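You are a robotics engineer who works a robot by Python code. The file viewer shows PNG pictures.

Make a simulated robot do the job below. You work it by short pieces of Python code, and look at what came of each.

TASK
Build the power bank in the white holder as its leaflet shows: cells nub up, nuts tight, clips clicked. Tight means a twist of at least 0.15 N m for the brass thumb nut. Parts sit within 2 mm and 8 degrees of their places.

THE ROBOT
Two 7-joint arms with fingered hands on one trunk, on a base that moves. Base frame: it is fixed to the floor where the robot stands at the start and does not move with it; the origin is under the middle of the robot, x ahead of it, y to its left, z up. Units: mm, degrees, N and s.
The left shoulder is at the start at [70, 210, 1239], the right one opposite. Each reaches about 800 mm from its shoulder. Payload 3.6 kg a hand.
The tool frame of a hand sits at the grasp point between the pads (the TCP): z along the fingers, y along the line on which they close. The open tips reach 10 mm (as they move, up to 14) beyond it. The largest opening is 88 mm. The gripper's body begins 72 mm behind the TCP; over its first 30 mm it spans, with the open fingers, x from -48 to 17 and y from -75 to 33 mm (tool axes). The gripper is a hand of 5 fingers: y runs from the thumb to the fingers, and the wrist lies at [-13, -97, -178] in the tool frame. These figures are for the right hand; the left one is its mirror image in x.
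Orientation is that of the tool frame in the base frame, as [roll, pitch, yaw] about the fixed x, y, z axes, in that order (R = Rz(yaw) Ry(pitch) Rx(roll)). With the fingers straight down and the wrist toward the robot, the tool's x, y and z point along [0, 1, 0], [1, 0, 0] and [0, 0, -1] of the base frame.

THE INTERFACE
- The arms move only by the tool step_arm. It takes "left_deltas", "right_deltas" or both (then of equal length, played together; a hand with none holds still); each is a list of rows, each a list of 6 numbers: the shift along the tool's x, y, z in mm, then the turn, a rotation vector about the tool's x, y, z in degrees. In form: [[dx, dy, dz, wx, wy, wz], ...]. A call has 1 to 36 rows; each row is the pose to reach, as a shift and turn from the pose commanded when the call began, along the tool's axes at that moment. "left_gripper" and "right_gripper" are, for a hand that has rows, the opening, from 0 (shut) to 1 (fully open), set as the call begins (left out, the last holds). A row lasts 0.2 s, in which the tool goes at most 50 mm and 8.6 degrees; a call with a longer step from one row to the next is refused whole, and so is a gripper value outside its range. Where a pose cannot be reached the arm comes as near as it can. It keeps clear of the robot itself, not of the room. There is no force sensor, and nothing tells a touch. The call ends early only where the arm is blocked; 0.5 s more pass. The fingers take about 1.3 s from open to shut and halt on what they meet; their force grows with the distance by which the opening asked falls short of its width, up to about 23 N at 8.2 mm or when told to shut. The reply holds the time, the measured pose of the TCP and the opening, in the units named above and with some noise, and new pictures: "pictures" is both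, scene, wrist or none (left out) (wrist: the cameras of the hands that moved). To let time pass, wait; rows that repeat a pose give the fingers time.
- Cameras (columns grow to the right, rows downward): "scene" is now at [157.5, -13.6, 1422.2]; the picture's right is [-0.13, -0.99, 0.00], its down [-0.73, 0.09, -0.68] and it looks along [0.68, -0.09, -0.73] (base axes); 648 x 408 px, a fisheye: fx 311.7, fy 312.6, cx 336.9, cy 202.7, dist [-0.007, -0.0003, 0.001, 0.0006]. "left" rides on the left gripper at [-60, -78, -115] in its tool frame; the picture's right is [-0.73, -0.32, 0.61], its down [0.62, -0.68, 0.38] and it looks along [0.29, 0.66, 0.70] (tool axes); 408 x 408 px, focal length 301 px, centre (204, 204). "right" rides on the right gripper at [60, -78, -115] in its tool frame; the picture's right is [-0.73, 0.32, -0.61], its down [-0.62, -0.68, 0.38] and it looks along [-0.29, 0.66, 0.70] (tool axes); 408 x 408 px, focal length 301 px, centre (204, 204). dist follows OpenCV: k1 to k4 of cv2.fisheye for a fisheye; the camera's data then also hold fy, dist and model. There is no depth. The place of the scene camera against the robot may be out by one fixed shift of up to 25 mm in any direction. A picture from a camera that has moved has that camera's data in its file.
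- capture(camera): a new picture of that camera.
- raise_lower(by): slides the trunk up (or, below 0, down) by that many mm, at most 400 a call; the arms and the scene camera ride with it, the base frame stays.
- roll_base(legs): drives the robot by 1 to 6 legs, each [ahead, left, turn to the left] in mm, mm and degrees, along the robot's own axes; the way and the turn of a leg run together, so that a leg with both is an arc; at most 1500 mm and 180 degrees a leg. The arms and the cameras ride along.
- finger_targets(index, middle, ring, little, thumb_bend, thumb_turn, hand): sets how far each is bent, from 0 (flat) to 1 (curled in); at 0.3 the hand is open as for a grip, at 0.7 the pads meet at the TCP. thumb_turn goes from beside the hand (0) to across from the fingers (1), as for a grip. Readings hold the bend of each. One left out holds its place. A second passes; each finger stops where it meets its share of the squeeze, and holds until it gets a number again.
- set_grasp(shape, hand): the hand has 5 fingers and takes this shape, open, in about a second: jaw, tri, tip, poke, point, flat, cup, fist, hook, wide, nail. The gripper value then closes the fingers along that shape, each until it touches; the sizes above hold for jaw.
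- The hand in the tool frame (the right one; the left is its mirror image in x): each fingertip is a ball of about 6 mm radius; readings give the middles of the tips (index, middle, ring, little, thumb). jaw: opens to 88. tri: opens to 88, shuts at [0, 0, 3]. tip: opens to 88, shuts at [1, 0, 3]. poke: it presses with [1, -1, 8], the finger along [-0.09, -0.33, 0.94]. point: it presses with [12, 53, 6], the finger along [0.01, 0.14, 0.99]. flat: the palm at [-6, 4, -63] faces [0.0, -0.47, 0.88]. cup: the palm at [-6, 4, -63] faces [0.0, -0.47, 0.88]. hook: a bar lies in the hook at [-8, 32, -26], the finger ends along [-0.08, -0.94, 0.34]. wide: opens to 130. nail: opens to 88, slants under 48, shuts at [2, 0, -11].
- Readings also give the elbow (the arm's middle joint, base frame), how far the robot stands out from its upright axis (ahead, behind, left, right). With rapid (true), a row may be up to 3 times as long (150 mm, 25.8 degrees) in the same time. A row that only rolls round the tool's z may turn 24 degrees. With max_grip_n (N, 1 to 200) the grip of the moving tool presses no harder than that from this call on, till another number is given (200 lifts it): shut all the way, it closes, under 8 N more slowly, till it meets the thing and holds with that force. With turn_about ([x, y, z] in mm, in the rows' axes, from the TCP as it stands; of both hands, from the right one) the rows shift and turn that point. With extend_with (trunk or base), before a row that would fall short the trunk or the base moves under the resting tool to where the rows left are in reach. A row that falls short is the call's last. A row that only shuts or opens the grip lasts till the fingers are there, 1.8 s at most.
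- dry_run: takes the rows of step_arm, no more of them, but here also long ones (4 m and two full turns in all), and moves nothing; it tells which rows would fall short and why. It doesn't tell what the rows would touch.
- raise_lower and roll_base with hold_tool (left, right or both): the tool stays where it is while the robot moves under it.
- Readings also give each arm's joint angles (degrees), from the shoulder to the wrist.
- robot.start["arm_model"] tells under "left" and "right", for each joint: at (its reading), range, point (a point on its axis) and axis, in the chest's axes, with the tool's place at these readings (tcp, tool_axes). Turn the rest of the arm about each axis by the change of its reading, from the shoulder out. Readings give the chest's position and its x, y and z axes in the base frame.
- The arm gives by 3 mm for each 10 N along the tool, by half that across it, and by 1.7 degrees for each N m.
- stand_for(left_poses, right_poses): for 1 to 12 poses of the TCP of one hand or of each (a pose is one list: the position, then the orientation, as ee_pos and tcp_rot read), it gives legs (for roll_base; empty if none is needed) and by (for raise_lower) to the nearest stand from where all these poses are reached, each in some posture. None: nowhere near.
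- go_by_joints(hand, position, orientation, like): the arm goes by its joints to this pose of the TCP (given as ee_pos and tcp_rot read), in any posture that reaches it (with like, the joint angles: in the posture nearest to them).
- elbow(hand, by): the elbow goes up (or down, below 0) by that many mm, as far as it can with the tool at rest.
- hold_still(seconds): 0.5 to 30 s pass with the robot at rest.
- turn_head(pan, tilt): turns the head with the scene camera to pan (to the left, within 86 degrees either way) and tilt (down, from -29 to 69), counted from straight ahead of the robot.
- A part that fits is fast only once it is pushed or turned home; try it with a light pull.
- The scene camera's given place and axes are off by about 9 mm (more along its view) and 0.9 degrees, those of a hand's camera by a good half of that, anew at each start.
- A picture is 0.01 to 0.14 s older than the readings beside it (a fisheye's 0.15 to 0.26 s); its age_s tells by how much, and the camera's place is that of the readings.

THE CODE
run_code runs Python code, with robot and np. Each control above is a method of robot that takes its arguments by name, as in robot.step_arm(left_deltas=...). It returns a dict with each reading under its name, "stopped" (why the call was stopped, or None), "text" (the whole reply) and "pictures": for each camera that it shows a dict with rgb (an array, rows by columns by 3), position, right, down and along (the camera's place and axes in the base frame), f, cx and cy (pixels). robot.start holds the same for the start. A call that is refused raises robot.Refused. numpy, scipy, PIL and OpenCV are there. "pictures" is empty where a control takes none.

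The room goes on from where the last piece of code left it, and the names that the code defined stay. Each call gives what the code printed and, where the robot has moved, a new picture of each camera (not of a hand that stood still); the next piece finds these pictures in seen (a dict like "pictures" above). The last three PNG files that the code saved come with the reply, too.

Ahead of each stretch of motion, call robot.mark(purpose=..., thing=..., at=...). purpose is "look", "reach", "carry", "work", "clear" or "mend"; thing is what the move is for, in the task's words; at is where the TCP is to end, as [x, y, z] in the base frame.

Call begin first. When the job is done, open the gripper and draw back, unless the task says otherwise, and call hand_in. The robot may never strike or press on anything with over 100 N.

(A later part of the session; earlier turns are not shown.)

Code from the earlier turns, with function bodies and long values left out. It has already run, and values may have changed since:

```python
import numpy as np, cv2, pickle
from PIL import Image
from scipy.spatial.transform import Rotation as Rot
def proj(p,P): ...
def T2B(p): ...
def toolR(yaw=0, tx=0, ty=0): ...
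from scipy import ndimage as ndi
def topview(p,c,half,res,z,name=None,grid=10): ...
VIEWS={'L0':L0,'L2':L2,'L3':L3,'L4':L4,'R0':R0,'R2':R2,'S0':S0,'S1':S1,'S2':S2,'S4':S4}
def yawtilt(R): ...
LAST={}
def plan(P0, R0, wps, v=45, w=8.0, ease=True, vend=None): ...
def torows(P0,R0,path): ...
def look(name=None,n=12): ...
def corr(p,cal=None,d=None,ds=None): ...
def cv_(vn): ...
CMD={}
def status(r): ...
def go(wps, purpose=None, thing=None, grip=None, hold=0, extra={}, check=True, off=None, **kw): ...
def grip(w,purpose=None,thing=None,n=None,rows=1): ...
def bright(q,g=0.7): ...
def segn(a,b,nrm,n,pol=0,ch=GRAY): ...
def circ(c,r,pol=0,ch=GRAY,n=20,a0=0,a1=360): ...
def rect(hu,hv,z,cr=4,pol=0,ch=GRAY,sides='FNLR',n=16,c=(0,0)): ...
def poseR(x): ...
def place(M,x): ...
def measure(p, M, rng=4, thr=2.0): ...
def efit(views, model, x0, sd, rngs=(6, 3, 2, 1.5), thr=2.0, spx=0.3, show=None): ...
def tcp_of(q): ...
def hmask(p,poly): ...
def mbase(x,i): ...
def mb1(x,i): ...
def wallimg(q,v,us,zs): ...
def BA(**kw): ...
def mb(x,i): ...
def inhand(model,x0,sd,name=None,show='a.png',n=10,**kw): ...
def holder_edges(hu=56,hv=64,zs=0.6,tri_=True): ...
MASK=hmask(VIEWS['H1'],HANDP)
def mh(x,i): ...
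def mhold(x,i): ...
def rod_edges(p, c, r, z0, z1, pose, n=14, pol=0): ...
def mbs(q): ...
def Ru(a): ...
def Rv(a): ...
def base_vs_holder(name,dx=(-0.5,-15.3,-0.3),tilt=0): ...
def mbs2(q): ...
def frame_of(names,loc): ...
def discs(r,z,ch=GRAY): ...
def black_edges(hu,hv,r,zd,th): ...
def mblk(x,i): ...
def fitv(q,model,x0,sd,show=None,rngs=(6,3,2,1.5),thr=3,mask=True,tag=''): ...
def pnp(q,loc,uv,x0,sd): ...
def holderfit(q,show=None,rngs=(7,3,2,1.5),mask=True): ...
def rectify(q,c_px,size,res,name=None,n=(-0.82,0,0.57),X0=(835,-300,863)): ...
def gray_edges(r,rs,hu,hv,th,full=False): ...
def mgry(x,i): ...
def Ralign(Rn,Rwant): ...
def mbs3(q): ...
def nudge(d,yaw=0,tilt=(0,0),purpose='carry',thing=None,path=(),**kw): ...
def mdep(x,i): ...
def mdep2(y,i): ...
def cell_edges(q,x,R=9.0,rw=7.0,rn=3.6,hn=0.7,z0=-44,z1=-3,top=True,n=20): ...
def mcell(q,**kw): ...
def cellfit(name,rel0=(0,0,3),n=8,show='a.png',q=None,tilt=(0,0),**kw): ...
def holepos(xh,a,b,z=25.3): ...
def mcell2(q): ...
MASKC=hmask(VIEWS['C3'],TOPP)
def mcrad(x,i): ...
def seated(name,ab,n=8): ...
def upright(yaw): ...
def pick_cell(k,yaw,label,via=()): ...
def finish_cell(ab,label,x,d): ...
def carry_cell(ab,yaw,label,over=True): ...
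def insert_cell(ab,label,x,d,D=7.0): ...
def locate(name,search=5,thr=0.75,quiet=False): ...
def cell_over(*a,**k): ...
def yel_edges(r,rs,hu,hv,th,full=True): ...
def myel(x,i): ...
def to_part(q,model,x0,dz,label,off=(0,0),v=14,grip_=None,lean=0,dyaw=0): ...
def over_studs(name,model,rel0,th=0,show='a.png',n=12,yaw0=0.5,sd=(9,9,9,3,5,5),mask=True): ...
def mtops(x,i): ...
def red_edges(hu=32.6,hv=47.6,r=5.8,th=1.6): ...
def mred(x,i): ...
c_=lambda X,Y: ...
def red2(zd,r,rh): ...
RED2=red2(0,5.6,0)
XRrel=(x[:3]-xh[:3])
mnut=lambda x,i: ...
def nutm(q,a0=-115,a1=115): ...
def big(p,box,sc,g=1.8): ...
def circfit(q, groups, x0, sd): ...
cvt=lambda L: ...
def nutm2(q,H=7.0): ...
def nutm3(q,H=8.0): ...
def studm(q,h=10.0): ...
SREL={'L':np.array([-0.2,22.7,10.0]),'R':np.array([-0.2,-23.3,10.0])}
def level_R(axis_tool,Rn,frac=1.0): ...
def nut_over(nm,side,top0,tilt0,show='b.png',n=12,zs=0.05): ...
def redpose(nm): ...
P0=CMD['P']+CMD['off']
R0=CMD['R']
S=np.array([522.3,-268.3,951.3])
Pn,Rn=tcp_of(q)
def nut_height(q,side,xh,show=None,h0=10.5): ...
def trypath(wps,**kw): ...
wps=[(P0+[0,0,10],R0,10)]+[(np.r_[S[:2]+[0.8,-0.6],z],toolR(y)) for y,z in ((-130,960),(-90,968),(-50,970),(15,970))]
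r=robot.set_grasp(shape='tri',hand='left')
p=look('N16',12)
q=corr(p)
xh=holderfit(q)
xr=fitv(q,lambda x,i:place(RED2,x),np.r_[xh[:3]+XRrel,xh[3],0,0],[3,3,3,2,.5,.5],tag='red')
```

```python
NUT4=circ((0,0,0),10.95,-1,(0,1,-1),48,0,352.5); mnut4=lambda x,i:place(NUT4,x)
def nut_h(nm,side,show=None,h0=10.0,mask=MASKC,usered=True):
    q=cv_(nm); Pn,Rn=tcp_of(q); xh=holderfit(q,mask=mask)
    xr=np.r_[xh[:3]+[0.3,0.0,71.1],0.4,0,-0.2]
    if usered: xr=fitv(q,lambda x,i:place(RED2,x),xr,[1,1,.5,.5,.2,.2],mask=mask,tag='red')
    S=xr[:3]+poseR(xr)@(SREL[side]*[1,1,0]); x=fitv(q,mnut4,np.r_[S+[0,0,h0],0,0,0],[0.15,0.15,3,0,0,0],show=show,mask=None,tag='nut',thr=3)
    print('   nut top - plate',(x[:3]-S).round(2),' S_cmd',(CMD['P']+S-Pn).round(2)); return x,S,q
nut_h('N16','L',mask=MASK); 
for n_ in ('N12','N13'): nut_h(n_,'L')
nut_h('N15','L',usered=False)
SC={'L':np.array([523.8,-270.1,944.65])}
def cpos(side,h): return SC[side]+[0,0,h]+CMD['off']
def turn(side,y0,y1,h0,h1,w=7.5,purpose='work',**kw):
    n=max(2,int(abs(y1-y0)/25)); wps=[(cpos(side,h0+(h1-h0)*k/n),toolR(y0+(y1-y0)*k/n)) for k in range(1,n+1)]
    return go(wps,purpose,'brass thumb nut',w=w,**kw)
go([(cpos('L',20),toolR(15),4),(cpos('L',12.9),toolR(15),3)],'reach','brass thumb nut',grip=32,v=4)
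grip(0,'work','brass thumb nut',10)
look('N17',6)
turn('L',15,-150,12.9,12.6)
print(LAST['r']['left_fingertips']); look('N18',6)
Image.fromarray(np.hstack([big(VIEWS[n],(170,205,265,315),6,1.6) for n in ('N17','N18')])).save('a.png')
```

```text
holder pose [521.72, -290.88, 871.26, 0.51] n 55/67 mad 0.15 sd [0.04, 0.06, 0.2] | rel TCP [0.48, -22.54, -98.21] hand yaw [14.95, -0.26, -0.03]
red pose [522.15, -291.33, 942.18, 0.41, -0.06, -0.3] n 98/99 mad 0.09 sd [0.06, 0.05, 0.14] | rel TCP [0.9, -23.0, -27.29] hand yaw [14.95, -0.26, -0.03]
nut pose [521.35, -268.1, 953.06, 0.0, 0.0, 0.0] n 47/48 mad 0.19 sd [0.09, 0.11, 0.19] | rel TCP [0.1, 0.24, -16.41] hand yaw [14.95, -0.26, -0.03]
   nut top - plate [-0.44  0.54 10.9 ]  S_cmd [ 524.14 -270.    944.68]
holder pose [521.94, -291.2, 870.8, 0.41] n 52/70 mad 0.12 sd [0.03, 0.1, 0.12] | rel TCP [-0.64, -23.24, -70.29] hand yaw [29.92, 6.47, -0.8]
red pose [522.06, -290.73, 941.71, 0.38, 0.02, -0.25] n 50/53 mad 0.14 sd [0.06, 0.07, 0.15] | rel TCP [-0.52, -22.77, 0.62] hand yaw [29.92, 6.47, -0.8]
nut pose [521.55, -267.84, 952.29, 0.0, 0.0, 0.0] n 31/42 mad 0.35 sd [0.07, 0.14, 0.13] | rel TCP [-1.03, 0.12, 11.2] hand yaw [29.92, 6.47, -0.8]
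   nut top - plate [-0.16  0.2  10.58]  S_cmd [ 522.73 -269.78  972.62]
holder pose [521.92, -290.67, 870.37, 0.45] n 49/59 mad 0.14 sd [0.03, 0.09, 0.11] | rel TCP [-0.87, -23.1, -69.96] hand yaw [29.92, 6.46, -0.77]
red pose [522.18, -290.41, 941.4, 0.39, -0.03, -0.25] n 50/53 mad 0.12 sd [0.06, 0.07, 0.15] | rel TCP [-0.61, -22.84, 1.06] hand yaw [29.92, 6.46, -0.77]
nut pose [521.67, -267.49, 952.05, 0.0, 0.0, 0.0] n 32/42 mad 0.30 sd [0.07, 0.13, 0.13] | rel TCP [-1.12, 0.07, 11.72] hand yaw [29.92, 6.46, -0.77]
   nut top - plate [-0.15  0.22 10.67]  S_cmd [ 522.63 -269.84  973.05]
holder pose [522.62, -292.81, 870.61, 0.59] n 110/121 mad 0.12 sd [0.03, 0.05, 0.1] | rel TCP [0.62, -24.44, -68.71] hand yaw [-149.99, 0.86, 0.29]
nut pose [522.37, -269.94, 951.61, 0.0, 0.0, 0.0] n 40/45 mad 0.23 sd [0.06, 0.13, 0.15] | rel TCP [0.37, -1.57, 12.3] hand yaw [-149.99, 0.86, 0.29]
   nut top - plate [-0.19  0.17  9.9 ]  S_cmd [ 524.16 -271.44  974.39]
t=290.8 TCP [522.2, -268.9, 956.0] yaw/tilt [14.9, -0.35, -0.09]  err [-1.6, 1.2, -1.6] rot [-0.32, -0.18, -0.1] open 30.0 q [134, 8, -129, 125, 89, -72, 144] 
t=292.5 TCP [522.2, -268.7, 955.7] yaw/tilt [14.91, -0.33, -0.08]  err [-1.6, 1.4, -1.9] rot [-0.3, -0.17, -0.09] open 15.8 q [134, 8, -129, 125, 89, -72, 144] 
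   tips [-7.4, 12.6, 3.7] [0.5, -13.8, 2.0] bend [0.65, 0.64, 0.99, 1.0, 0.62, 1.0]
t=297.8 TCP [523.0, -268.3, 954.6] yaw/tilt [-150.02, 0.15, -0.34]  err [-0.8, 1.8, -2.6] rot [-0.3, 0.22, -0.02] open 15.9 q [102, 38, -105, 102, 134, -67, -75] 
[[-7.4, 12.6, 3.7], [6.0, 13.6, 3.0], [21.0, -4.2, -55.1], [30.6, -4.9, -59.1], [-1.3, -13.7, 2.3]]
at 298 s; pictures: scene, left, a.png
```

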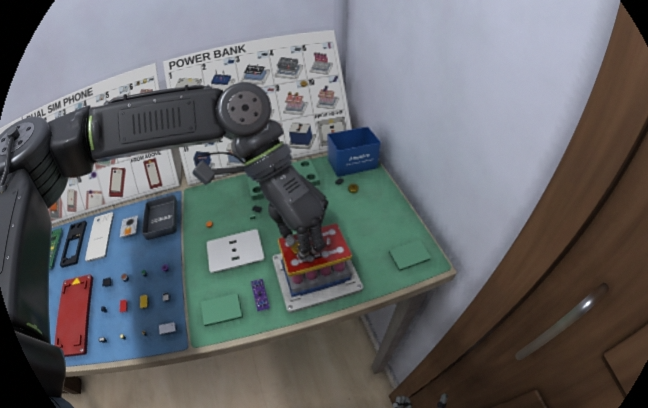

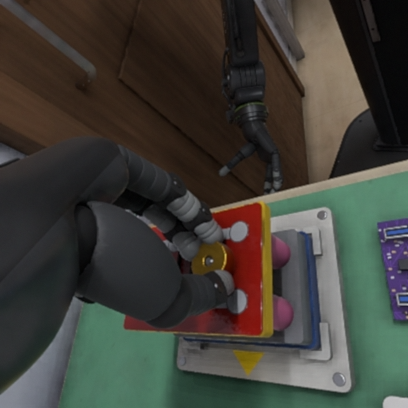

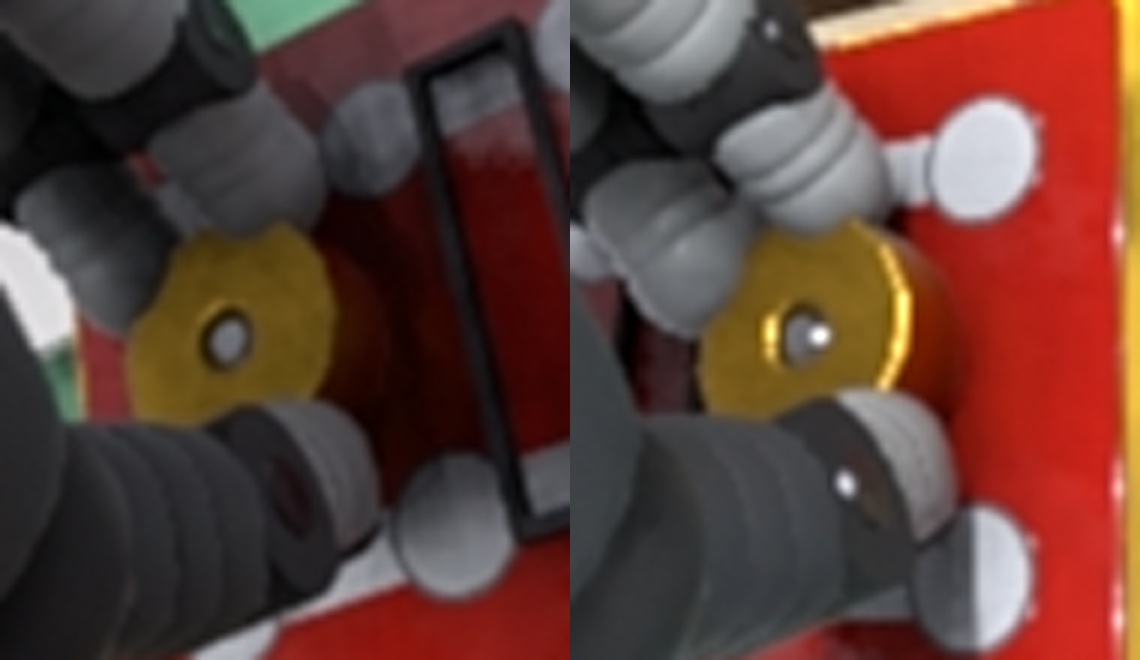

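```python
grip(32,'work','brass thumb nut'); look('N19',12); nut_h('N19','L',usered=False)
turn('L',-150,15,12.9,12.9,w=8.4); look('N20',12); nut_h('N20','L',show='b.png')
Image.fromarray(np.hstack([big(VIEWS[n],(170,205,265,315),4,1.6) for n in ('N17','N20','N18','N19')])).save('a.png')
```

```text
t=299.2 TCP [523.3, -268.2, 954.8] yaw/tilt [-149.99, 0.17, -0.3]  err [-0.5, 1.9, -2.5] rot [-0.3, 0.18, 0.01] open 33.0 q [102, 38, -105, 102, 134, -67, -75] 
   tips [-6.9, 21.6, 2.7] [0.7, -21.6, 2.0] bend [0.56, 0.56, 0.98, 0.98, 0.54, 1.0]
holder pose [522.84, -291.68, 870.78, 0.55] n 119/131 mad 0.17 sd [0.03, 0.05, 0.12] | rel TCP [-0.44, -23.46, -84.02] hand yaw [-149.99, 0.17, -0.3]
nut pose [522.67, -268.86, 951.73, 0.0, 0.0, 0.0] n 45/48 mad 0.18 sd [0.07, 0.12, 0.16] | rel TCP [-0.61, -0.64, -3.06] hand yaw [-149.99, 0.17, -0.3]
   nut top - plate [-0.11  0.12  9.85]  S_cmd [ 523.3  -270.86  944.33]
t=303.9 TCP [522.5, -269.3, 955.0] yaw/tilt [14.59, -0.28, 0.2]  err [-1.3, 0.8, -2.5] rot [-0.32, 0.12, -0.41] open 32.4 q [133, 9, -128, 125, 88, -73, 144] 
holder pose [522.38, -291.53, 871.05, 0.5] n 68/73 mad 0.13 sd [0.03, 0.04, 0.11] | rel TCP [-0.15, -22.26, -84.0] hand yaw [14.59, -0.28, 0.2]
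red pose [522.41, -291.02, 941.91, 1.35, -0.03, -0.26] n 65/65 mad 0.07 sd [0.09, 0.05, 0.18] | rel TCP [-0.12, -21.75, -13.13] hand yaw [14.59, -0.28, 0.2]
nut pose [522.04, -268.63, 952.47, 0.0, 0.0, 0.0] n 48/48 mad 0.13 sd [0.08, 0.11, 0.16] | rel TCP [-0.49, 0.64, -2.58] hand yaw [14.59, -0.28, 0.2]
   nut top - plate [ 0.37 -0.3  10.57]  S_cmd [ 522.94 -269.16  944.41]
at 304 s; pictures: scene, left, b.png, a.png
```

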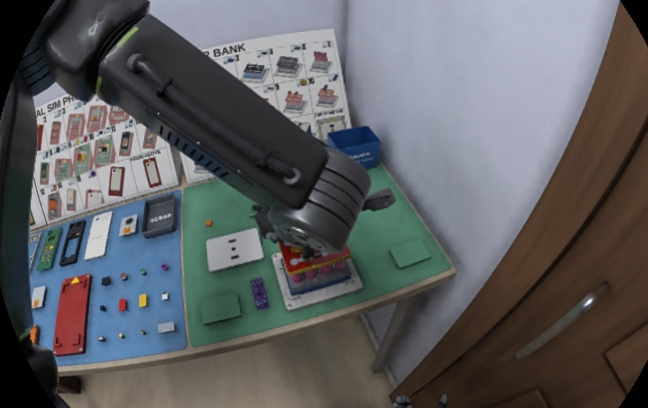

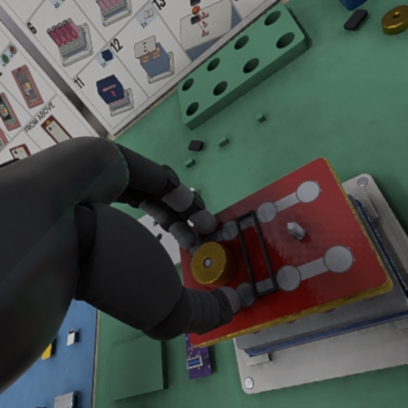

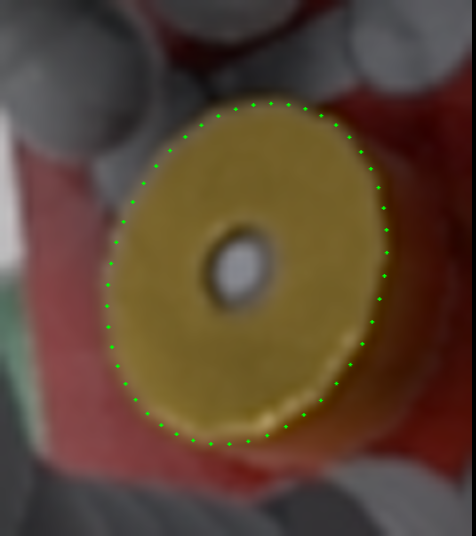

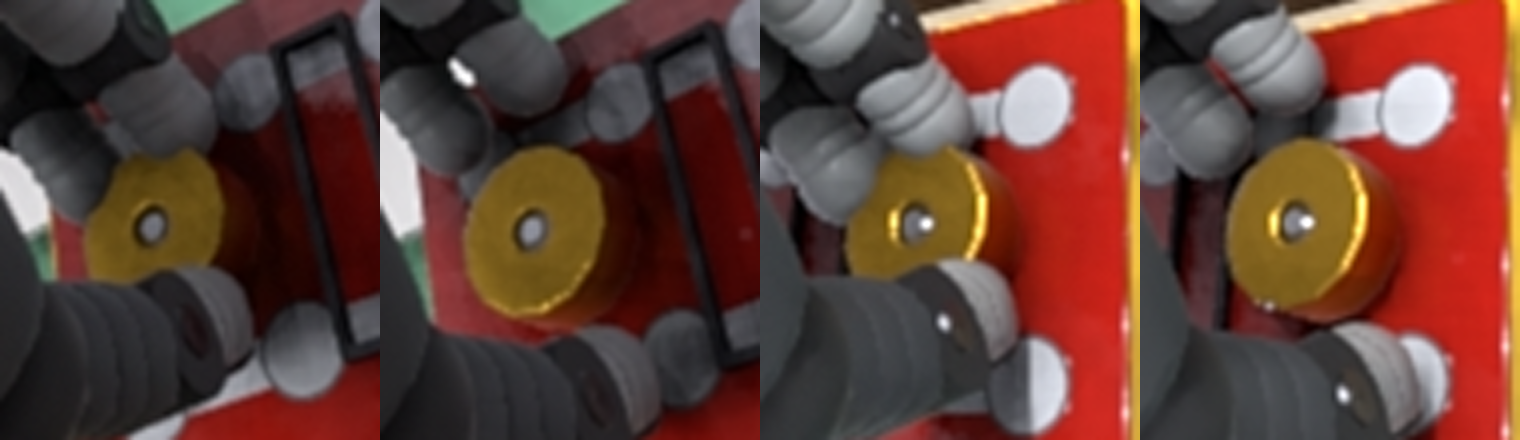

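```python
def tip_h(nm,x0=None,pr=True):
    q=cv_(nm); Pn,Rn=tcp_of(q); q=dict(q); q['mask']=None
    if x0 is None: x0=NX.get(nm)
    x,info=efit([q],mnut4,np.r_[x0[:3],0,0,0],[3,3,0,0,0,0],rngs=(4,2,1.5),thr=3)
    c=proj(q,T2B(x[None,:3]))[0]; up=proj(q,T2B(x[None,:3]+[0,0,1.0]))[0]-c
    im=np.asarray(q['rgb'],float); B=im[...,2]-0.25*im[...,0]; yy,xx=np.mgrid[:408,:408]; m=np.hypot(xx-c[0],yy-c[1])<7.5
    w=np.clip(B-0.55*B[m].max(),0,None)*m; t=np.array([(w*xx).sum(),(w*yy).sum()])/w.sum(); d=t-c
    h=d@up/(up@up); side_=np.cross(up,d)/(up@up)
    if pr: print(nm,'stud tip over nut top %.2f (across %.2f) n %d'%(h,side_,info['inl']))
    return h
NX={}
import io,contextlib
for n_,m_ in (('N12',MASKC),('N13',MASKC),('N16',MASK),('N17',MASKC),('N20',MASKC)):
    with contextlib.redirect_stdout(io.StringIO()): NX[n_]=nut_h(n_,'L',mask=m_)[0]
    tip_h(n_)
q=cv_('N20'); print(tcp_of(q)[0])
ims=[]
for n_ in ('N13','N16','N17','N20'):
    q=cv_(n_); c=proj(q,T2B(NX[n_][None,:3]))[0].round().astype(int); ims.append(big(q,(c[0]-12,c[1]-12,c[0]+12,c[1]+12),14,1.6))
Image.fromarray(np.hstack(ims)).save('a.png')
```

```text
N12 stud tip over nut top -0.31 (across 0.34) n 30
N13 stud tip over nut top -0.33 (across 0.34) n 32
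N16 stud tip over nut top -0.06 (across 0.14) n 47
N17 stud tip over nut top 0.12 (across 0.33) n 23
N20 stud tip over nut top 0.15 (across -0.08) n 48
[ 522.53482343 -269.26819389  955.0444942 ]
at 304 s; pictures: a.png
```

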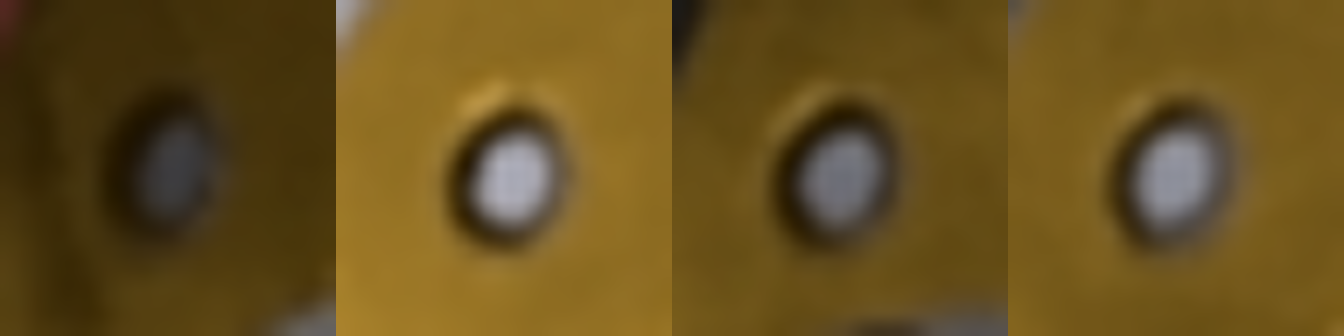

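```python
def ramp(total,peak):
    n=int(np.ceil(abs(total)/peak))+2; w=np.ones(n); w[0]=w[-1]=0.3; w[1]=w[-2]=0.72; return np.cumsum(w)/w.sum()*total
def rawstep(rows,purpose,thing,Pend,Rend,**kw):
    d=robot.dry_run(left_deltas=rows)
    if 'every row is in reach' not in d['text']: raise RuntimeError(d['text'][:300])
    robot.mark(purpose=purpose,thing=thing,at=T2B(Pend).round(1).tolist())
    r=robot.step_arm(left_deltas=rows,**kw); CMD['P']=np.array(Pend,float); CMD['R']=Rend; status(r)
    if r['stopped']: raise RuntimeError('stopped: %s'%r['stopped'])
    return r
def rollcall(dyaw,peak,dz,gr,N=None,dxy=(0,0)):
    R0=CMD['R']; d=np.array([dxy[0],dxy[1],dz],float); s=(R0.T@T2B(d)).tolist()
    rows=[s+[0,0,0]]*(3 if gr>0 else 5)+[s+[0,0,float(a)] for a in ramp(-dyaw,peak)]
    kw={'left_gripper':gr/88.}
    if N: kw['max_grip_n']=N
    return rawstep(rows,'work','brass thumb nut',CMD['P']+d,R0@Rot.from_rotvec([0,0,np.radians(-dyaw)]).as_matrix(),**kw)
print(yawtilt(CMD['R']),CMD['P']-SC['L'], T2B(np.zeros(3)))
def cycle(side,h,N,tag,ang=165,up=2.5,mask=MASKC):
    h0=CMD['P'][2]-SC[side][2]; r=rollcall(-ang,11,h-h0,0,N); t=r['left_fingertips']; print('   tips',t[0],t[1],t[4]); look(tag+'g',4)
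    rollcall(ang,15,up,34); look(tag,10)
    with contextlib.redirect_stdout(io.StringIO()) as f: NX[tag]=nut_h(tag,side,mask=mask,h0=9.5)[0]
    L=f.getvalue().split('\n'); print('  ',L[1][:60],L[3]); return tip_h(tag)
cycle('L',12.6,10,'N21')
Image.fromarray(np.hstack([big(VIEWS[n],(170,205,265,315),6,1.6) for n in ('N21g','N21')])).save('a.png')
```

```text
[15.  0.  0.] [ 0.   0.  12.9] [0. 0. 0.]
t=309.8 TCP [520.9, -268.4, 953.8] yaw/tilt [-150.1, 0.45, 0.01]  err [-2.9, 1.7, -3.5] rot [-0.39, -0.23, -0.1] open 10.8 q [102, 38, -104, 103, 133, -67, -75] 
   tips [-8.0, 11.4, 3.9] [8.0, 13.0, 3.3] [0.3, -13.6, 2.9]
t=313.5 TCP [522.3, -269.0, 957.2] yaw/tilt [14.85, -0.45, -0.13]  err [-1.5, 1.1, -2.5] rot [-0.4, -0.25, -0.15] open 32.2 q [133, 9, -128, 126, 88, -73, 144] 
   red pose [522.25, -290.94, 942.12, 1.69, -0.09, -0.29] n 66/    nut top - plate [ 0.55 -0.26 10.16]  S_cmd [ 522.92 -269.4   944.62]
N21 stud tip over nut top 0.52 (across 0.03) n 47
at 313 s; pictures: scene, a.png
```

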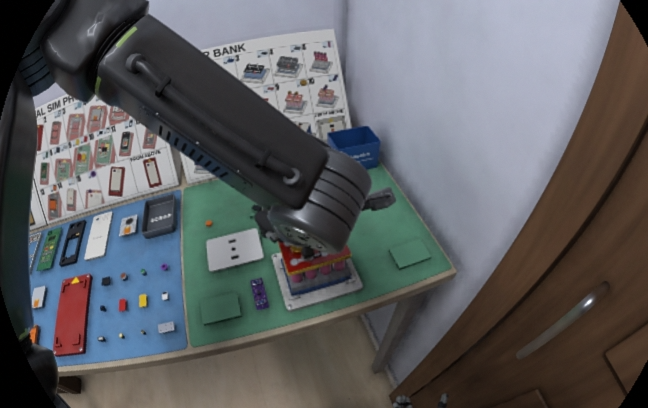

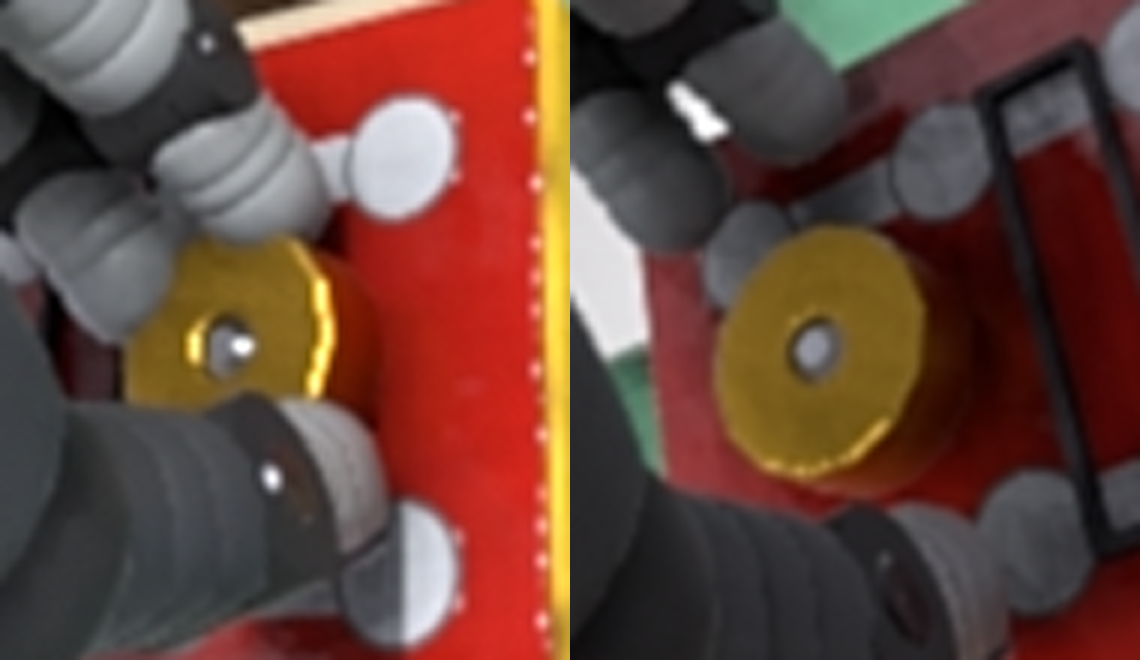

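```python
cycle('L',12.2,10,'N22'); cycle('L',11.9,10,'N23')
Image.fromarray(np.hstack([big(VIEWS[n],(170,205,265,315),4,1.6) for n in ('N22g','N22','N23g','N23')])).save('a.png')
```

```text
t=318.5 TCP [523.1, -268.8, 953.8] yaw/tilt [-150.16, 0.84, -0.27]  err [-0.7, 1.3, -3.1] rot [-0.86, -0.18, -0.15] open 14.3 q [102, 38, -104, 103, 133, -67, -75] 
   tips [-8.1, 11.1, 3.8] [6.6, 12.2, 3.1] [-0.2, -13.7, 2.6]
t=322.3 TCP [522.1, -269.3, 957.2] yaw/tilt [14.87, -0.42, -0.02]  err [-1.7, 0.8, -2.2] rot [-0.4, -0.13, -0.13] open 33.9 q [133, 8, -128, 125, 88, -73, 144] 
   red pose [522.1, -290.99, 942.06, 1.63, -0.1, -0.27] n 66/66    nut top - plate [ 0.5  -0.22  9.78]  S_cmd [ 522.97 -269.13  944.17]
N22 stud tip over nut top 0.62 (across 0.04) n 47
t=327.2 TCP [522.0, -268.0, 957.4] yaw/tilt [-150.01, 0.74, 0.01]  err [-1.8, 2.1, 0.8] rot [-0.64, -0.38, -0.01] open 11.0 q [102, 38, -104, 102, 133, -67, -75] 
   tips [-7.1, 9.5, 4.5] [8.5, 10.6, 3.0] [0.9, -10.0, 1.1]
t=330.9 TCP [521.9, -268.2, 956.6] yaw/tilt [14.73, -0.24, 0.11]  err [-1.9, 1.9, -2.4] rot [-0.26, 0.04, -0.27] open 34.3 q [134, 8, -128, 126, 88, -73, 144] 
   red pose [522.33, -290.6, 942.19, 1.4, -0.07, -0.3] n 66/66     nut top - plate [ 0.42 -0.21  9.32]  S_cmd [ 523.45 -269.82  944.6 ]
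N23 stud tip over nut top 1.09 (across -0.05) n 47
at 331 s; pictures: scene, a.png
```

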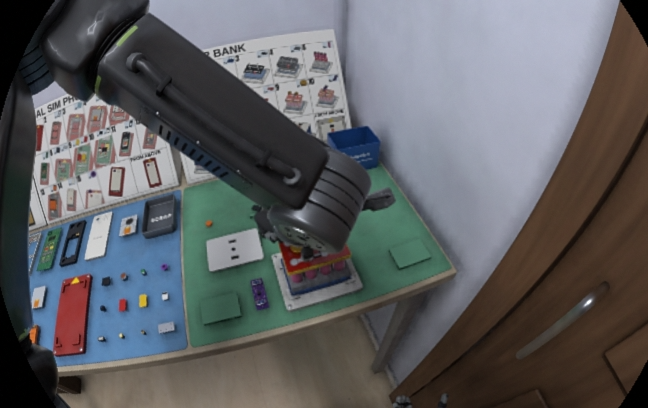

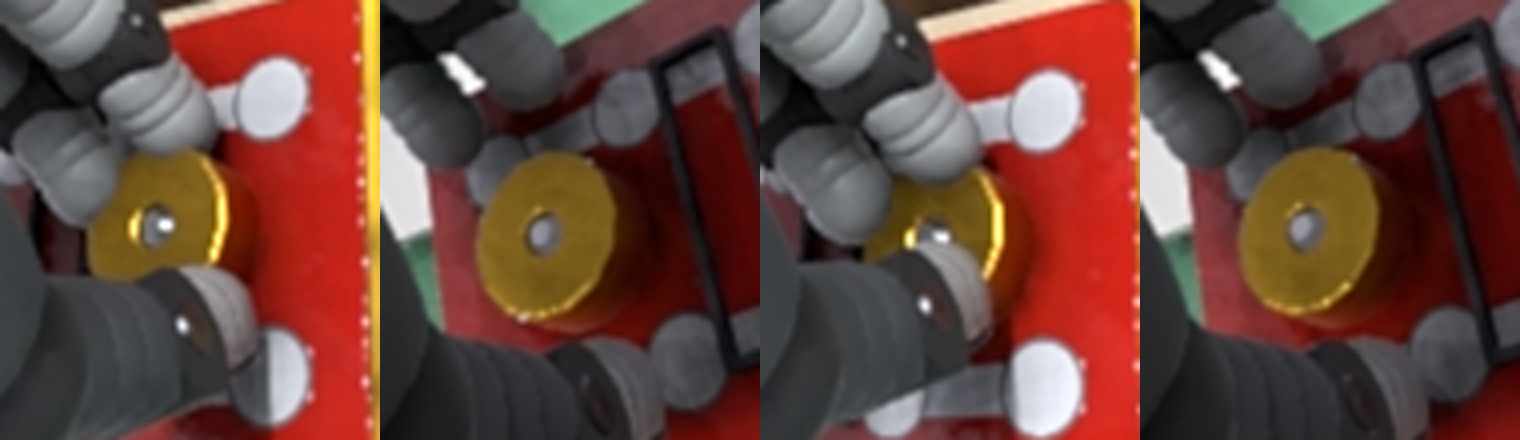

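```python
def rollcall(dyaw,peak,dz,gr,N=None,dxy=(0,0)):
    R0=CMD['R']; d=np.array([dxy[0],dxy[1],dz],float); s=(R0.T@T2B(d)).tolist()
    rows=[s+[0,0,0]]*(3 if gr>0 else (5 if N>=8 else 7))+[s+[0,0,float(a)] for a in ramp(-dyaw,peak)]
    kw={'left_gripper':gr/88.}
    if N: kw['max_grip_n']=N
    return rawstep(rows,'work','brass thumb nut',CMD['P']+d,R0@Rot.from_rotvec([0,0,np.radians(-dyaw)]).as_matrix(),**kw)
cycle('L',11.2,8,'N24',up=3.2)
Image.fromarray(np.hstack([big(VIEWS[n],(170,205,265,315),6,1.6) for n in ('N24g','N24')])).save('a.png')
```

```text
t=335.8 TCP [524.0, -269.4, 952.2] yaw/tilt [-150.39, 0.35, -0.37]  err [0.2, 0.7, -3.7] rot [-0.49, 0.15, -0.39] open 12.1 q [102, 38, -105, 102, 134, -67, -75] 
   tips [-7.5, 9.8, 2.8] [8.2, 11.6, 3.3] [0.2, -9.6, 1.5]
t=339.5 TCP [522.6, -267.9, 957.3] yaw/tilt [14.72, -0.46, 0.08]  err [-1.2, 2.2, -1.7] rot [-0.47, -0.05, -0.28] open 34.5 q [133, 9, -128, 126, 88, -73, 144] 
   red pose [522.3, -290.51, 942.44, 1.53, -0.07, -0.34] n 68/6    nut top - plate [ 0.5  -0.3   9.06]  S_cmd [ 522.65 -269.98  944.15]
N24 stud tip over nut top 1.27 (across 0.04) n 46
at 339 s; pictures: scene, a.png
```

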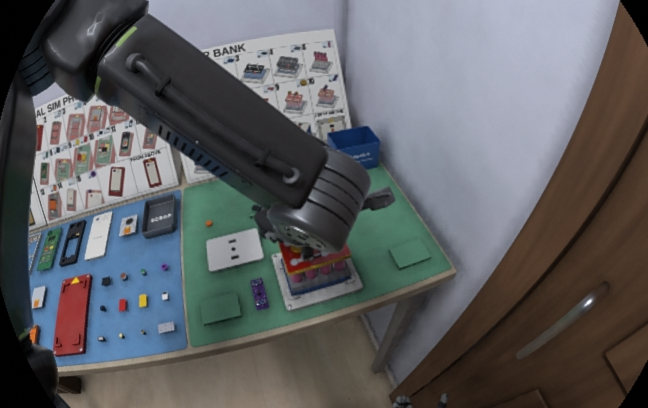

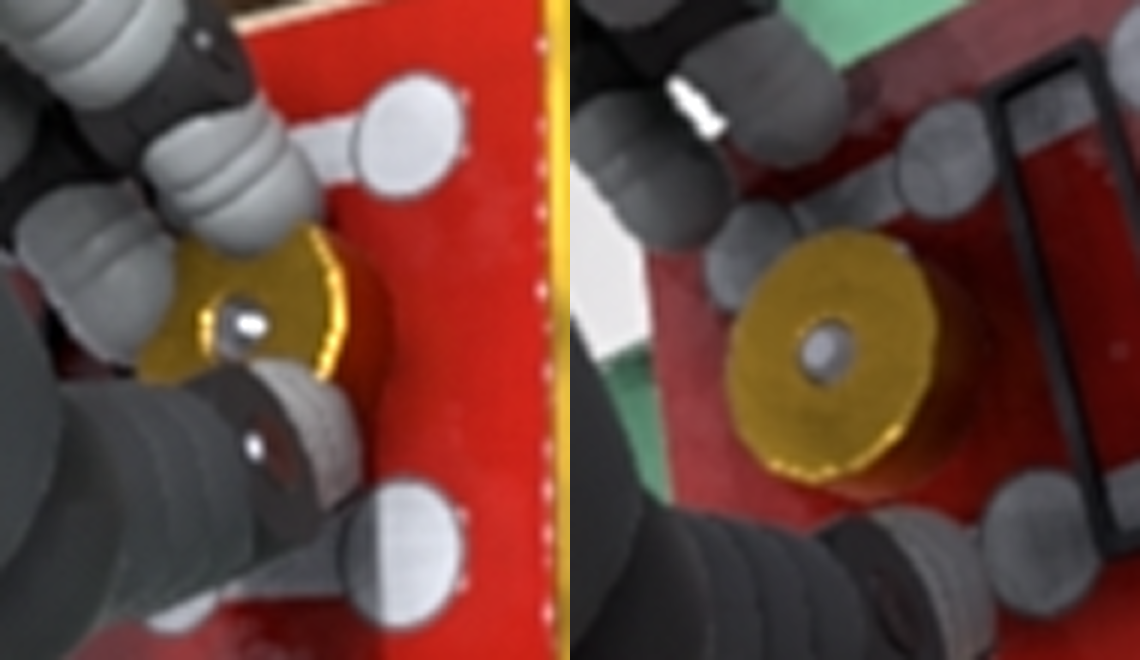

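```python
def facets(nm,x0=None,pr=True,K=None):
    q=dict(cv_(nm)); q['mask']=None; x0=NX[nm] if x0 is None else x0
    x,info=efit([q],mnut4,np.r_[x0[:3],0,0,0],[3,3,0,0,0,0],rngs=(4,2,1.5),thr=3)
    a=np.radians(np.arange(0,360,1.5)); rr=np.arange(9.5,12.5,0.05); im=np.asarray(q['rgb'],float)
    X=x[:3]+np.stack([rr[None]*np.cos(a)[:,None],rr[None]*np.sin(a)[:,None],0*rr[None]*a[:,None]],-1); U=proj(q,T2B(X.reshape(-1,3)))
    ch=np.stack([ndi.map_coordinates(im[...,c],[U[:,1],U[:,0]],order=3).reshape(len(a),-1) for c in range(3)],-1)
    ins=ch[:,:6].mean(1); out=ch[:,-6:].mean(1); dv=ins-out; f=((ch-out[:,None])*dv[:,None]).sum(-1)/(dv*dv).sum(-1)[:,None]
    re=rr[0]+np.clip(f,-.2,1.2).sum(1)*0.05; re-=ndi.gaussian_filter1d(re,8,mode='wrap'); re=np.clip(re,-.15,.15)
    amp={k:(re*np.exp(-1j*k*a)).mean()*2 for k in range(10,33)}; kb=max(amp,key=lambda k:abs(amp[k])); k=K or kb
    ph=(-np.degrees(np.angle(amp[k]))/k)%(360/k)
    if pr: print(nm,'best k',kb,'amp %.3f'%abs(amp[k]),'corner phase %.1f'%ph)
    return ph
for n_ in ('N16','N20','N21','N22','N23','N24'): facets(n_)
ims=[]
for n_ in ('N16','N20','N21','N22','N23','N24'):
    topview(cv_(n_),NX[n_][:2],(13,13),0.1,NX[n_][2],'a.png',50); ims.append(np.asarray(Image.open('a.png').convert('RGB')))
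Image.fromarray(np.clip(np.hstack(ims)*1.6,0,255).astype(np.uint8)).save('a.png')
```

```text
N16 best k 14 amp 0.093 corner phase 4.5
N20 best k 14 amp 0.073 corner phase 24.3
N21 best k 14 amp 0.092 corner phase 10.3
N22 best k 14 amp 0.084 corner phase 9.9
N23 best k 14 amp 0.070 corner phase 5.1
N24 best k 14 amp 0.082 corner phase 6.7
at 339 s; pictures: a.png
```

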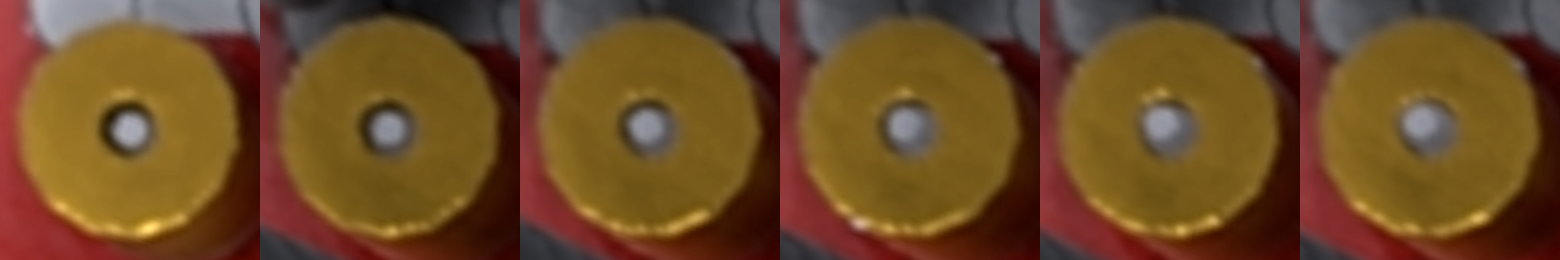

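```python
def cycle(side,h,N,tag,ang=165,up=4,mask=MASKC,dxy=(0,0),peak=11):
    h0=CMD['P'][2]-SC[side][2]; r=rollcall(-ang,peak,h-h0,0,N,dxy); t=r['left_fingertips']; print('   tips',t[0],t[1],t[4]); look(tag+'g',4)
    rollcall(ang,15,up,34); look(tag,12)
    with contextlib.redirect_stdout(io.StringIO()) as f: NX[tag]=nut_h(tag,side,mask=mask,h0=9.2)[0]
    L=f.getvalue().split('\n'); print('  ',L[1][:60],L[3]); tip_h(tag); facets(tag,K=14)
    Image.fromarray(np.hstack([big(VIEWS[n],(170,205,265,315),6,1.6) for n in (tag+'g',tag)])).save('a.png')
cycle('L',10.6,13,'N25',dxy=(-0.4,0))
```

```text
t=344.4 TCP [522.5, -267.8, 950.9] yaw/tilt [-150.02, 0.55, -0.13]  err [-0.9, 2.3, -4.4] rot [-0.55, -0.16, -0.02] open 10.0 q [102, 38, -105, 103, 133, -67, -75] 
   tips [-6.8, 9.7, 2.3] [7.9, 8.2, 2.9] [-5.3, -7.9, 1.2]
t=348.1 TCP [521.5, -269.8, 956.2] yaw/tilt [14.99, -0.39, -0.1]  err [-1.9, 0.3, -3.0] rot [-0.36, -0.2, -0.01] open 33.0 q [133, 9, -127, 125, 88, -74, 144] 
   red pose [521.76, -292.09, 941.37, 0.78, -0.08, -0.32] n 67/    nut top - plate [0.01 0.18 9.34]  S_cmd [ 523.15 -269.68  944.36]
N25 stud tip over nut top 1.12 (across 0.09) n 47
N25 best k 14 amp 0.079 corner phase 18.5
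at 348 s; pictures: scene, a.png
```

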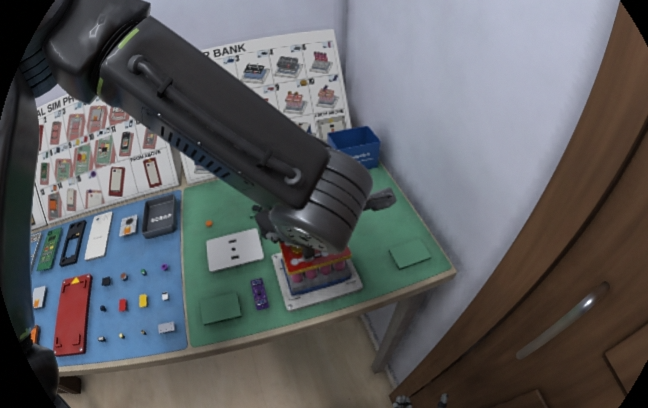

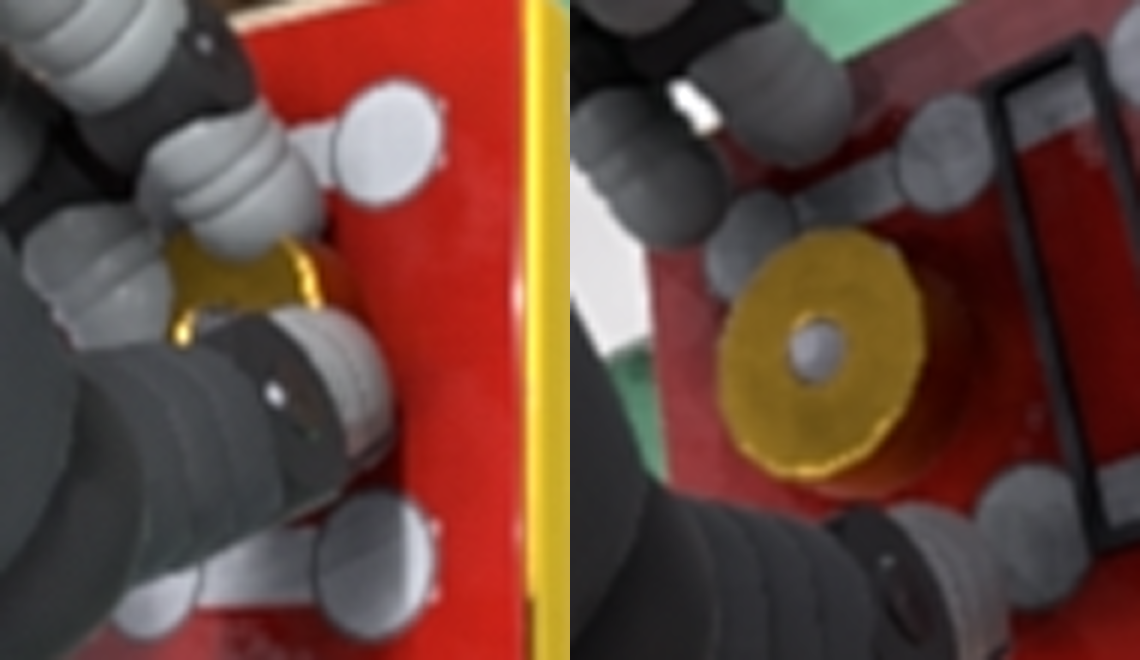

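```python
def handyaw(nm,mask=MASKC):
    q=cv_(nm)
    with contextlib.redirect_stdout(io.StringIO()): xh=holderfit(q,mask=mask)
    Pn,Rn=tcp_of(q); return yawtilt(Rn)[0]-xh[3],yawtilt(Rn)[0],(xh[:3]-Pn).round(2)
def tighten(side,tag,ang=40,h=10.5,N=23,dxy=(0,0),peak=5):
    h0=CMD['P'][2]-SC[side][2]; r=rollcall(-ang,peak,h-h0,0,N,dxy); t=r['left_fingertips']; print('   tips',t[0],t[1],t[4]); look(tag+'g',8)
    grip(34,'work','brass thumb nut'); look(tag,12)
    a=handyaw(tag+'g'); b=handyaw(tag); print('yaw loaded',a,'free',b,'-> %.2f Nm'%((a[0]-b[0])/1.7))
    with contextlib.redirect_stdout(io.StringIO()) as f: NX[tag]=nut_h(tag,side,h0=9.2)[0]
    L=f.getvalue().split('\n'); print('  ',L[1][:60],L[3]); tip_h(tag); facets(tag,K=14)
    Image.fromarray(np.hstack([big(VIEWS[n],(170,205,265,315),6,1.6) for n in (tag+'g',tag)])).save('a.png')
tighten('L','N26')
```

```text
t=351.8 TCP [522.6, -269.7, 953.6] yaw/tilt [-25.25, -0.25, -0.26]  err [-0.8, 0.4, -1.6] rot [-0.34, -0.13, -0.25] open 0.0 q [132, 23, -130, 135, 63, -59, 116] 
   tips [-5.4, -5.4, 1.4] [7.9, -3.6, -1.8] [-12.2, 15.8, -8.7]
t=353.5 TCP [522.6, -268.2, 953.4] yaw/tilt [-25.3, -0.2, -0.3]  err [-0.8, 1.9, -1.8] rot [-0.31, -0.18, -0.31] open 35.3 q [132, 23, -130, 136, 62, -59, 117] 
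   tips [-6.2, 23.8, 3.8] [-0.5, -23.3, 1.6] bend [0.53, 0.54, 0.95, 0.96, 0.53, 1.0]
yaw loaded (np.float64(-25.8838343311904), np.float64(-25.24981063056134), array([ -0.5 , -20.77, -83.25])) free (np.float64(-25.8155639939472), np.float64(-25.3048717534104), array([ -0.12, -23.01, -82.23])) -> -0.04 Nm
   red pose [522.46, -291.42, 942.17, 0.26, -0.1, -0.41] n 65/6    nut top - plate [-0.14  0.5   8.68]  S_cmd [ 522.92 -270.6   943.88]
N26 stud tip over nut top 1.27 (across -0.31) n 48
N26 best k 14 amp 0.087 corner phase 23.0
at 354 s; pictures: scene, left, a.png
```

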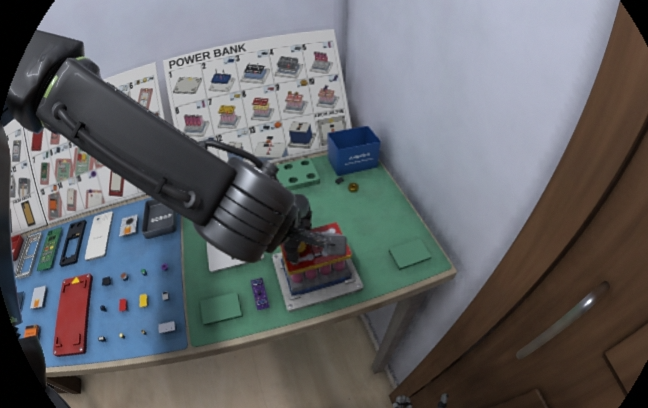

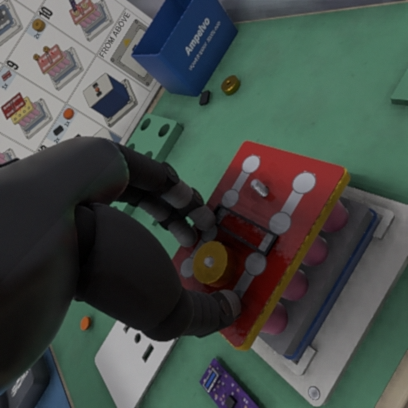

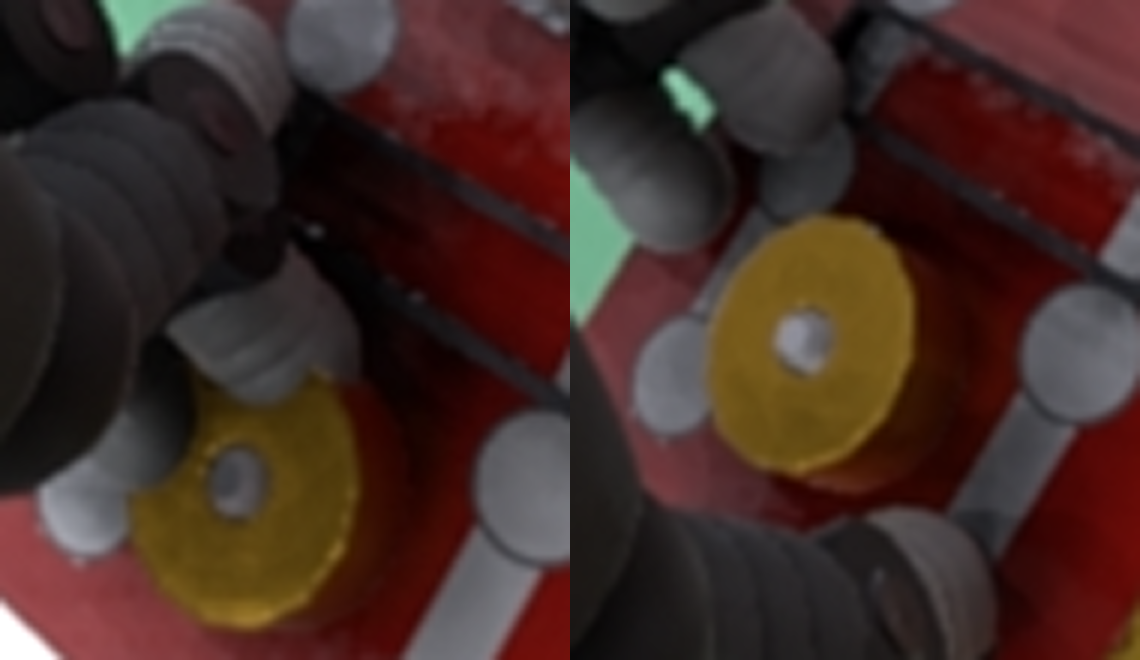

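```python
for n_ in ('N18','N19','N21g','N22g','N23g','N24g','N25g','N26g','N26'):
    q=cv_(n_)
    with contextlib.redirect_stdout(io.StringIO()): xh=holderfit(q,mask=MASKC)
    Pn,Rn=tcp_of(q); print(n_,'yaw rel holder %.2f'%(yawtilt(Rn)[0]-xh[3]),'read %.2f'%yawtilt(Rn)[0],(xh[:3]-Pn).round(2),VIEWS[n_]['r']['left_bend'],VIEWS[n_]['tips'][[0,1,4]].tolist())
Image.fromarray(np.hstack([big(VIEWS[n],(100,120,408,408),2.4,1.4) for n in ('N26g','N26')])).save('a.png')
Image.fromarray(np.hstack([big(VIEWS[n],(100,170,408,408),2.4,1.2) for n in ('N24g','N25g')])).save('b.png')
```

```text
N18 yaw rel holder -150.60 read -150.02 [ -0.18 -23.38 -83.94] [0.64, 0.64, 1.0, 1.0, 0.62, 1.0] [[-7.4, 12.6, 3.7], [6.0, 13.6, 3.0], [-1.3, -13.7, 2.3]]
N19 yaw rel holder -150.54 read -149.99 [ -0.44 -23.46 -84.02] [0.56, 0.56, 0.98, 0.98, 0.54, 1.0] [[-6.9, 21.6, 2.7], [7.2, 21.4, 3.3], [0.7, -21.6, 2.0]]
N21g yaw rel holder -150.57 read -150.10 [  0.54 -24.43 -83.94] [0.64, 0.64, 1.0, 1.0, 0.64, 1.0] [[-8.0, 11.4, 3.9], [8.0, 13.0, 3.3], [0.3, -13.6, 2.9]]
N22g yaw rel holder -150.69 read -150.16 [ -0.01 -23.69 -83.43] [0.64, 0.64, 1.0, 1.0, 0.63, 1.0] [[-8.1, 11.1, 3.8], [6.6, 12.2, 3.1], [-0.2, -13.7, 2.6]]
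N23g yaw rel holder -150.46 read -150.01 [  1.07 -23.24 -86.15] [0.66, 0.66, 1.0, 1.0, 0.64, 1.0] [[-7.1, 9.5, 4.5], [8.5, 10.6, 3.0], [0.9, -10.0, 1.1]]
N24g yaw rel holder -150.73 read -150.39 [ -0.73 -22.93 -82.33] [0.67, 0.66, 1.0, 1.0, 0.65, 1.0] [[-7.5, 9.8, 2.8], [8.2, 11.6, 3.3], [0.2, -9.6, 1.5]]
N25g yaw rel holder -150.45 read -150.02 [  0.14 -24.5  -81.06] [0.68, 0.68, 1.0, 1.0, 0.66, 0.99] [[-6.8, 9.7, 2.3], [7.9, 8.2, 2.9], [-5.3, -7.9, 1.2]]
N26g yaw rel holder -25.88 read -25.25 [ -0.5  -20.77 -83.25] [0.73, 0.74, 1.0, 1.0, 0.87, 0.96] [[-5.4, -5.4, 1.4], [7.9, -3.6, -1.8], [-12.2, 15.8, -8.7]]
N26 yaw rel holder -25.82 read -25.30 [ -0.12 -23.01 -82.23] [0.53, 0.54, 0.95, 0.96, 0.53, 1.0] [[-6.2, 23.8, 3.8], [6.6, 23.0, 2.6], [-0.5, -23.3, 1.6]]
at 354 s; pictures: a.png, b.png
```

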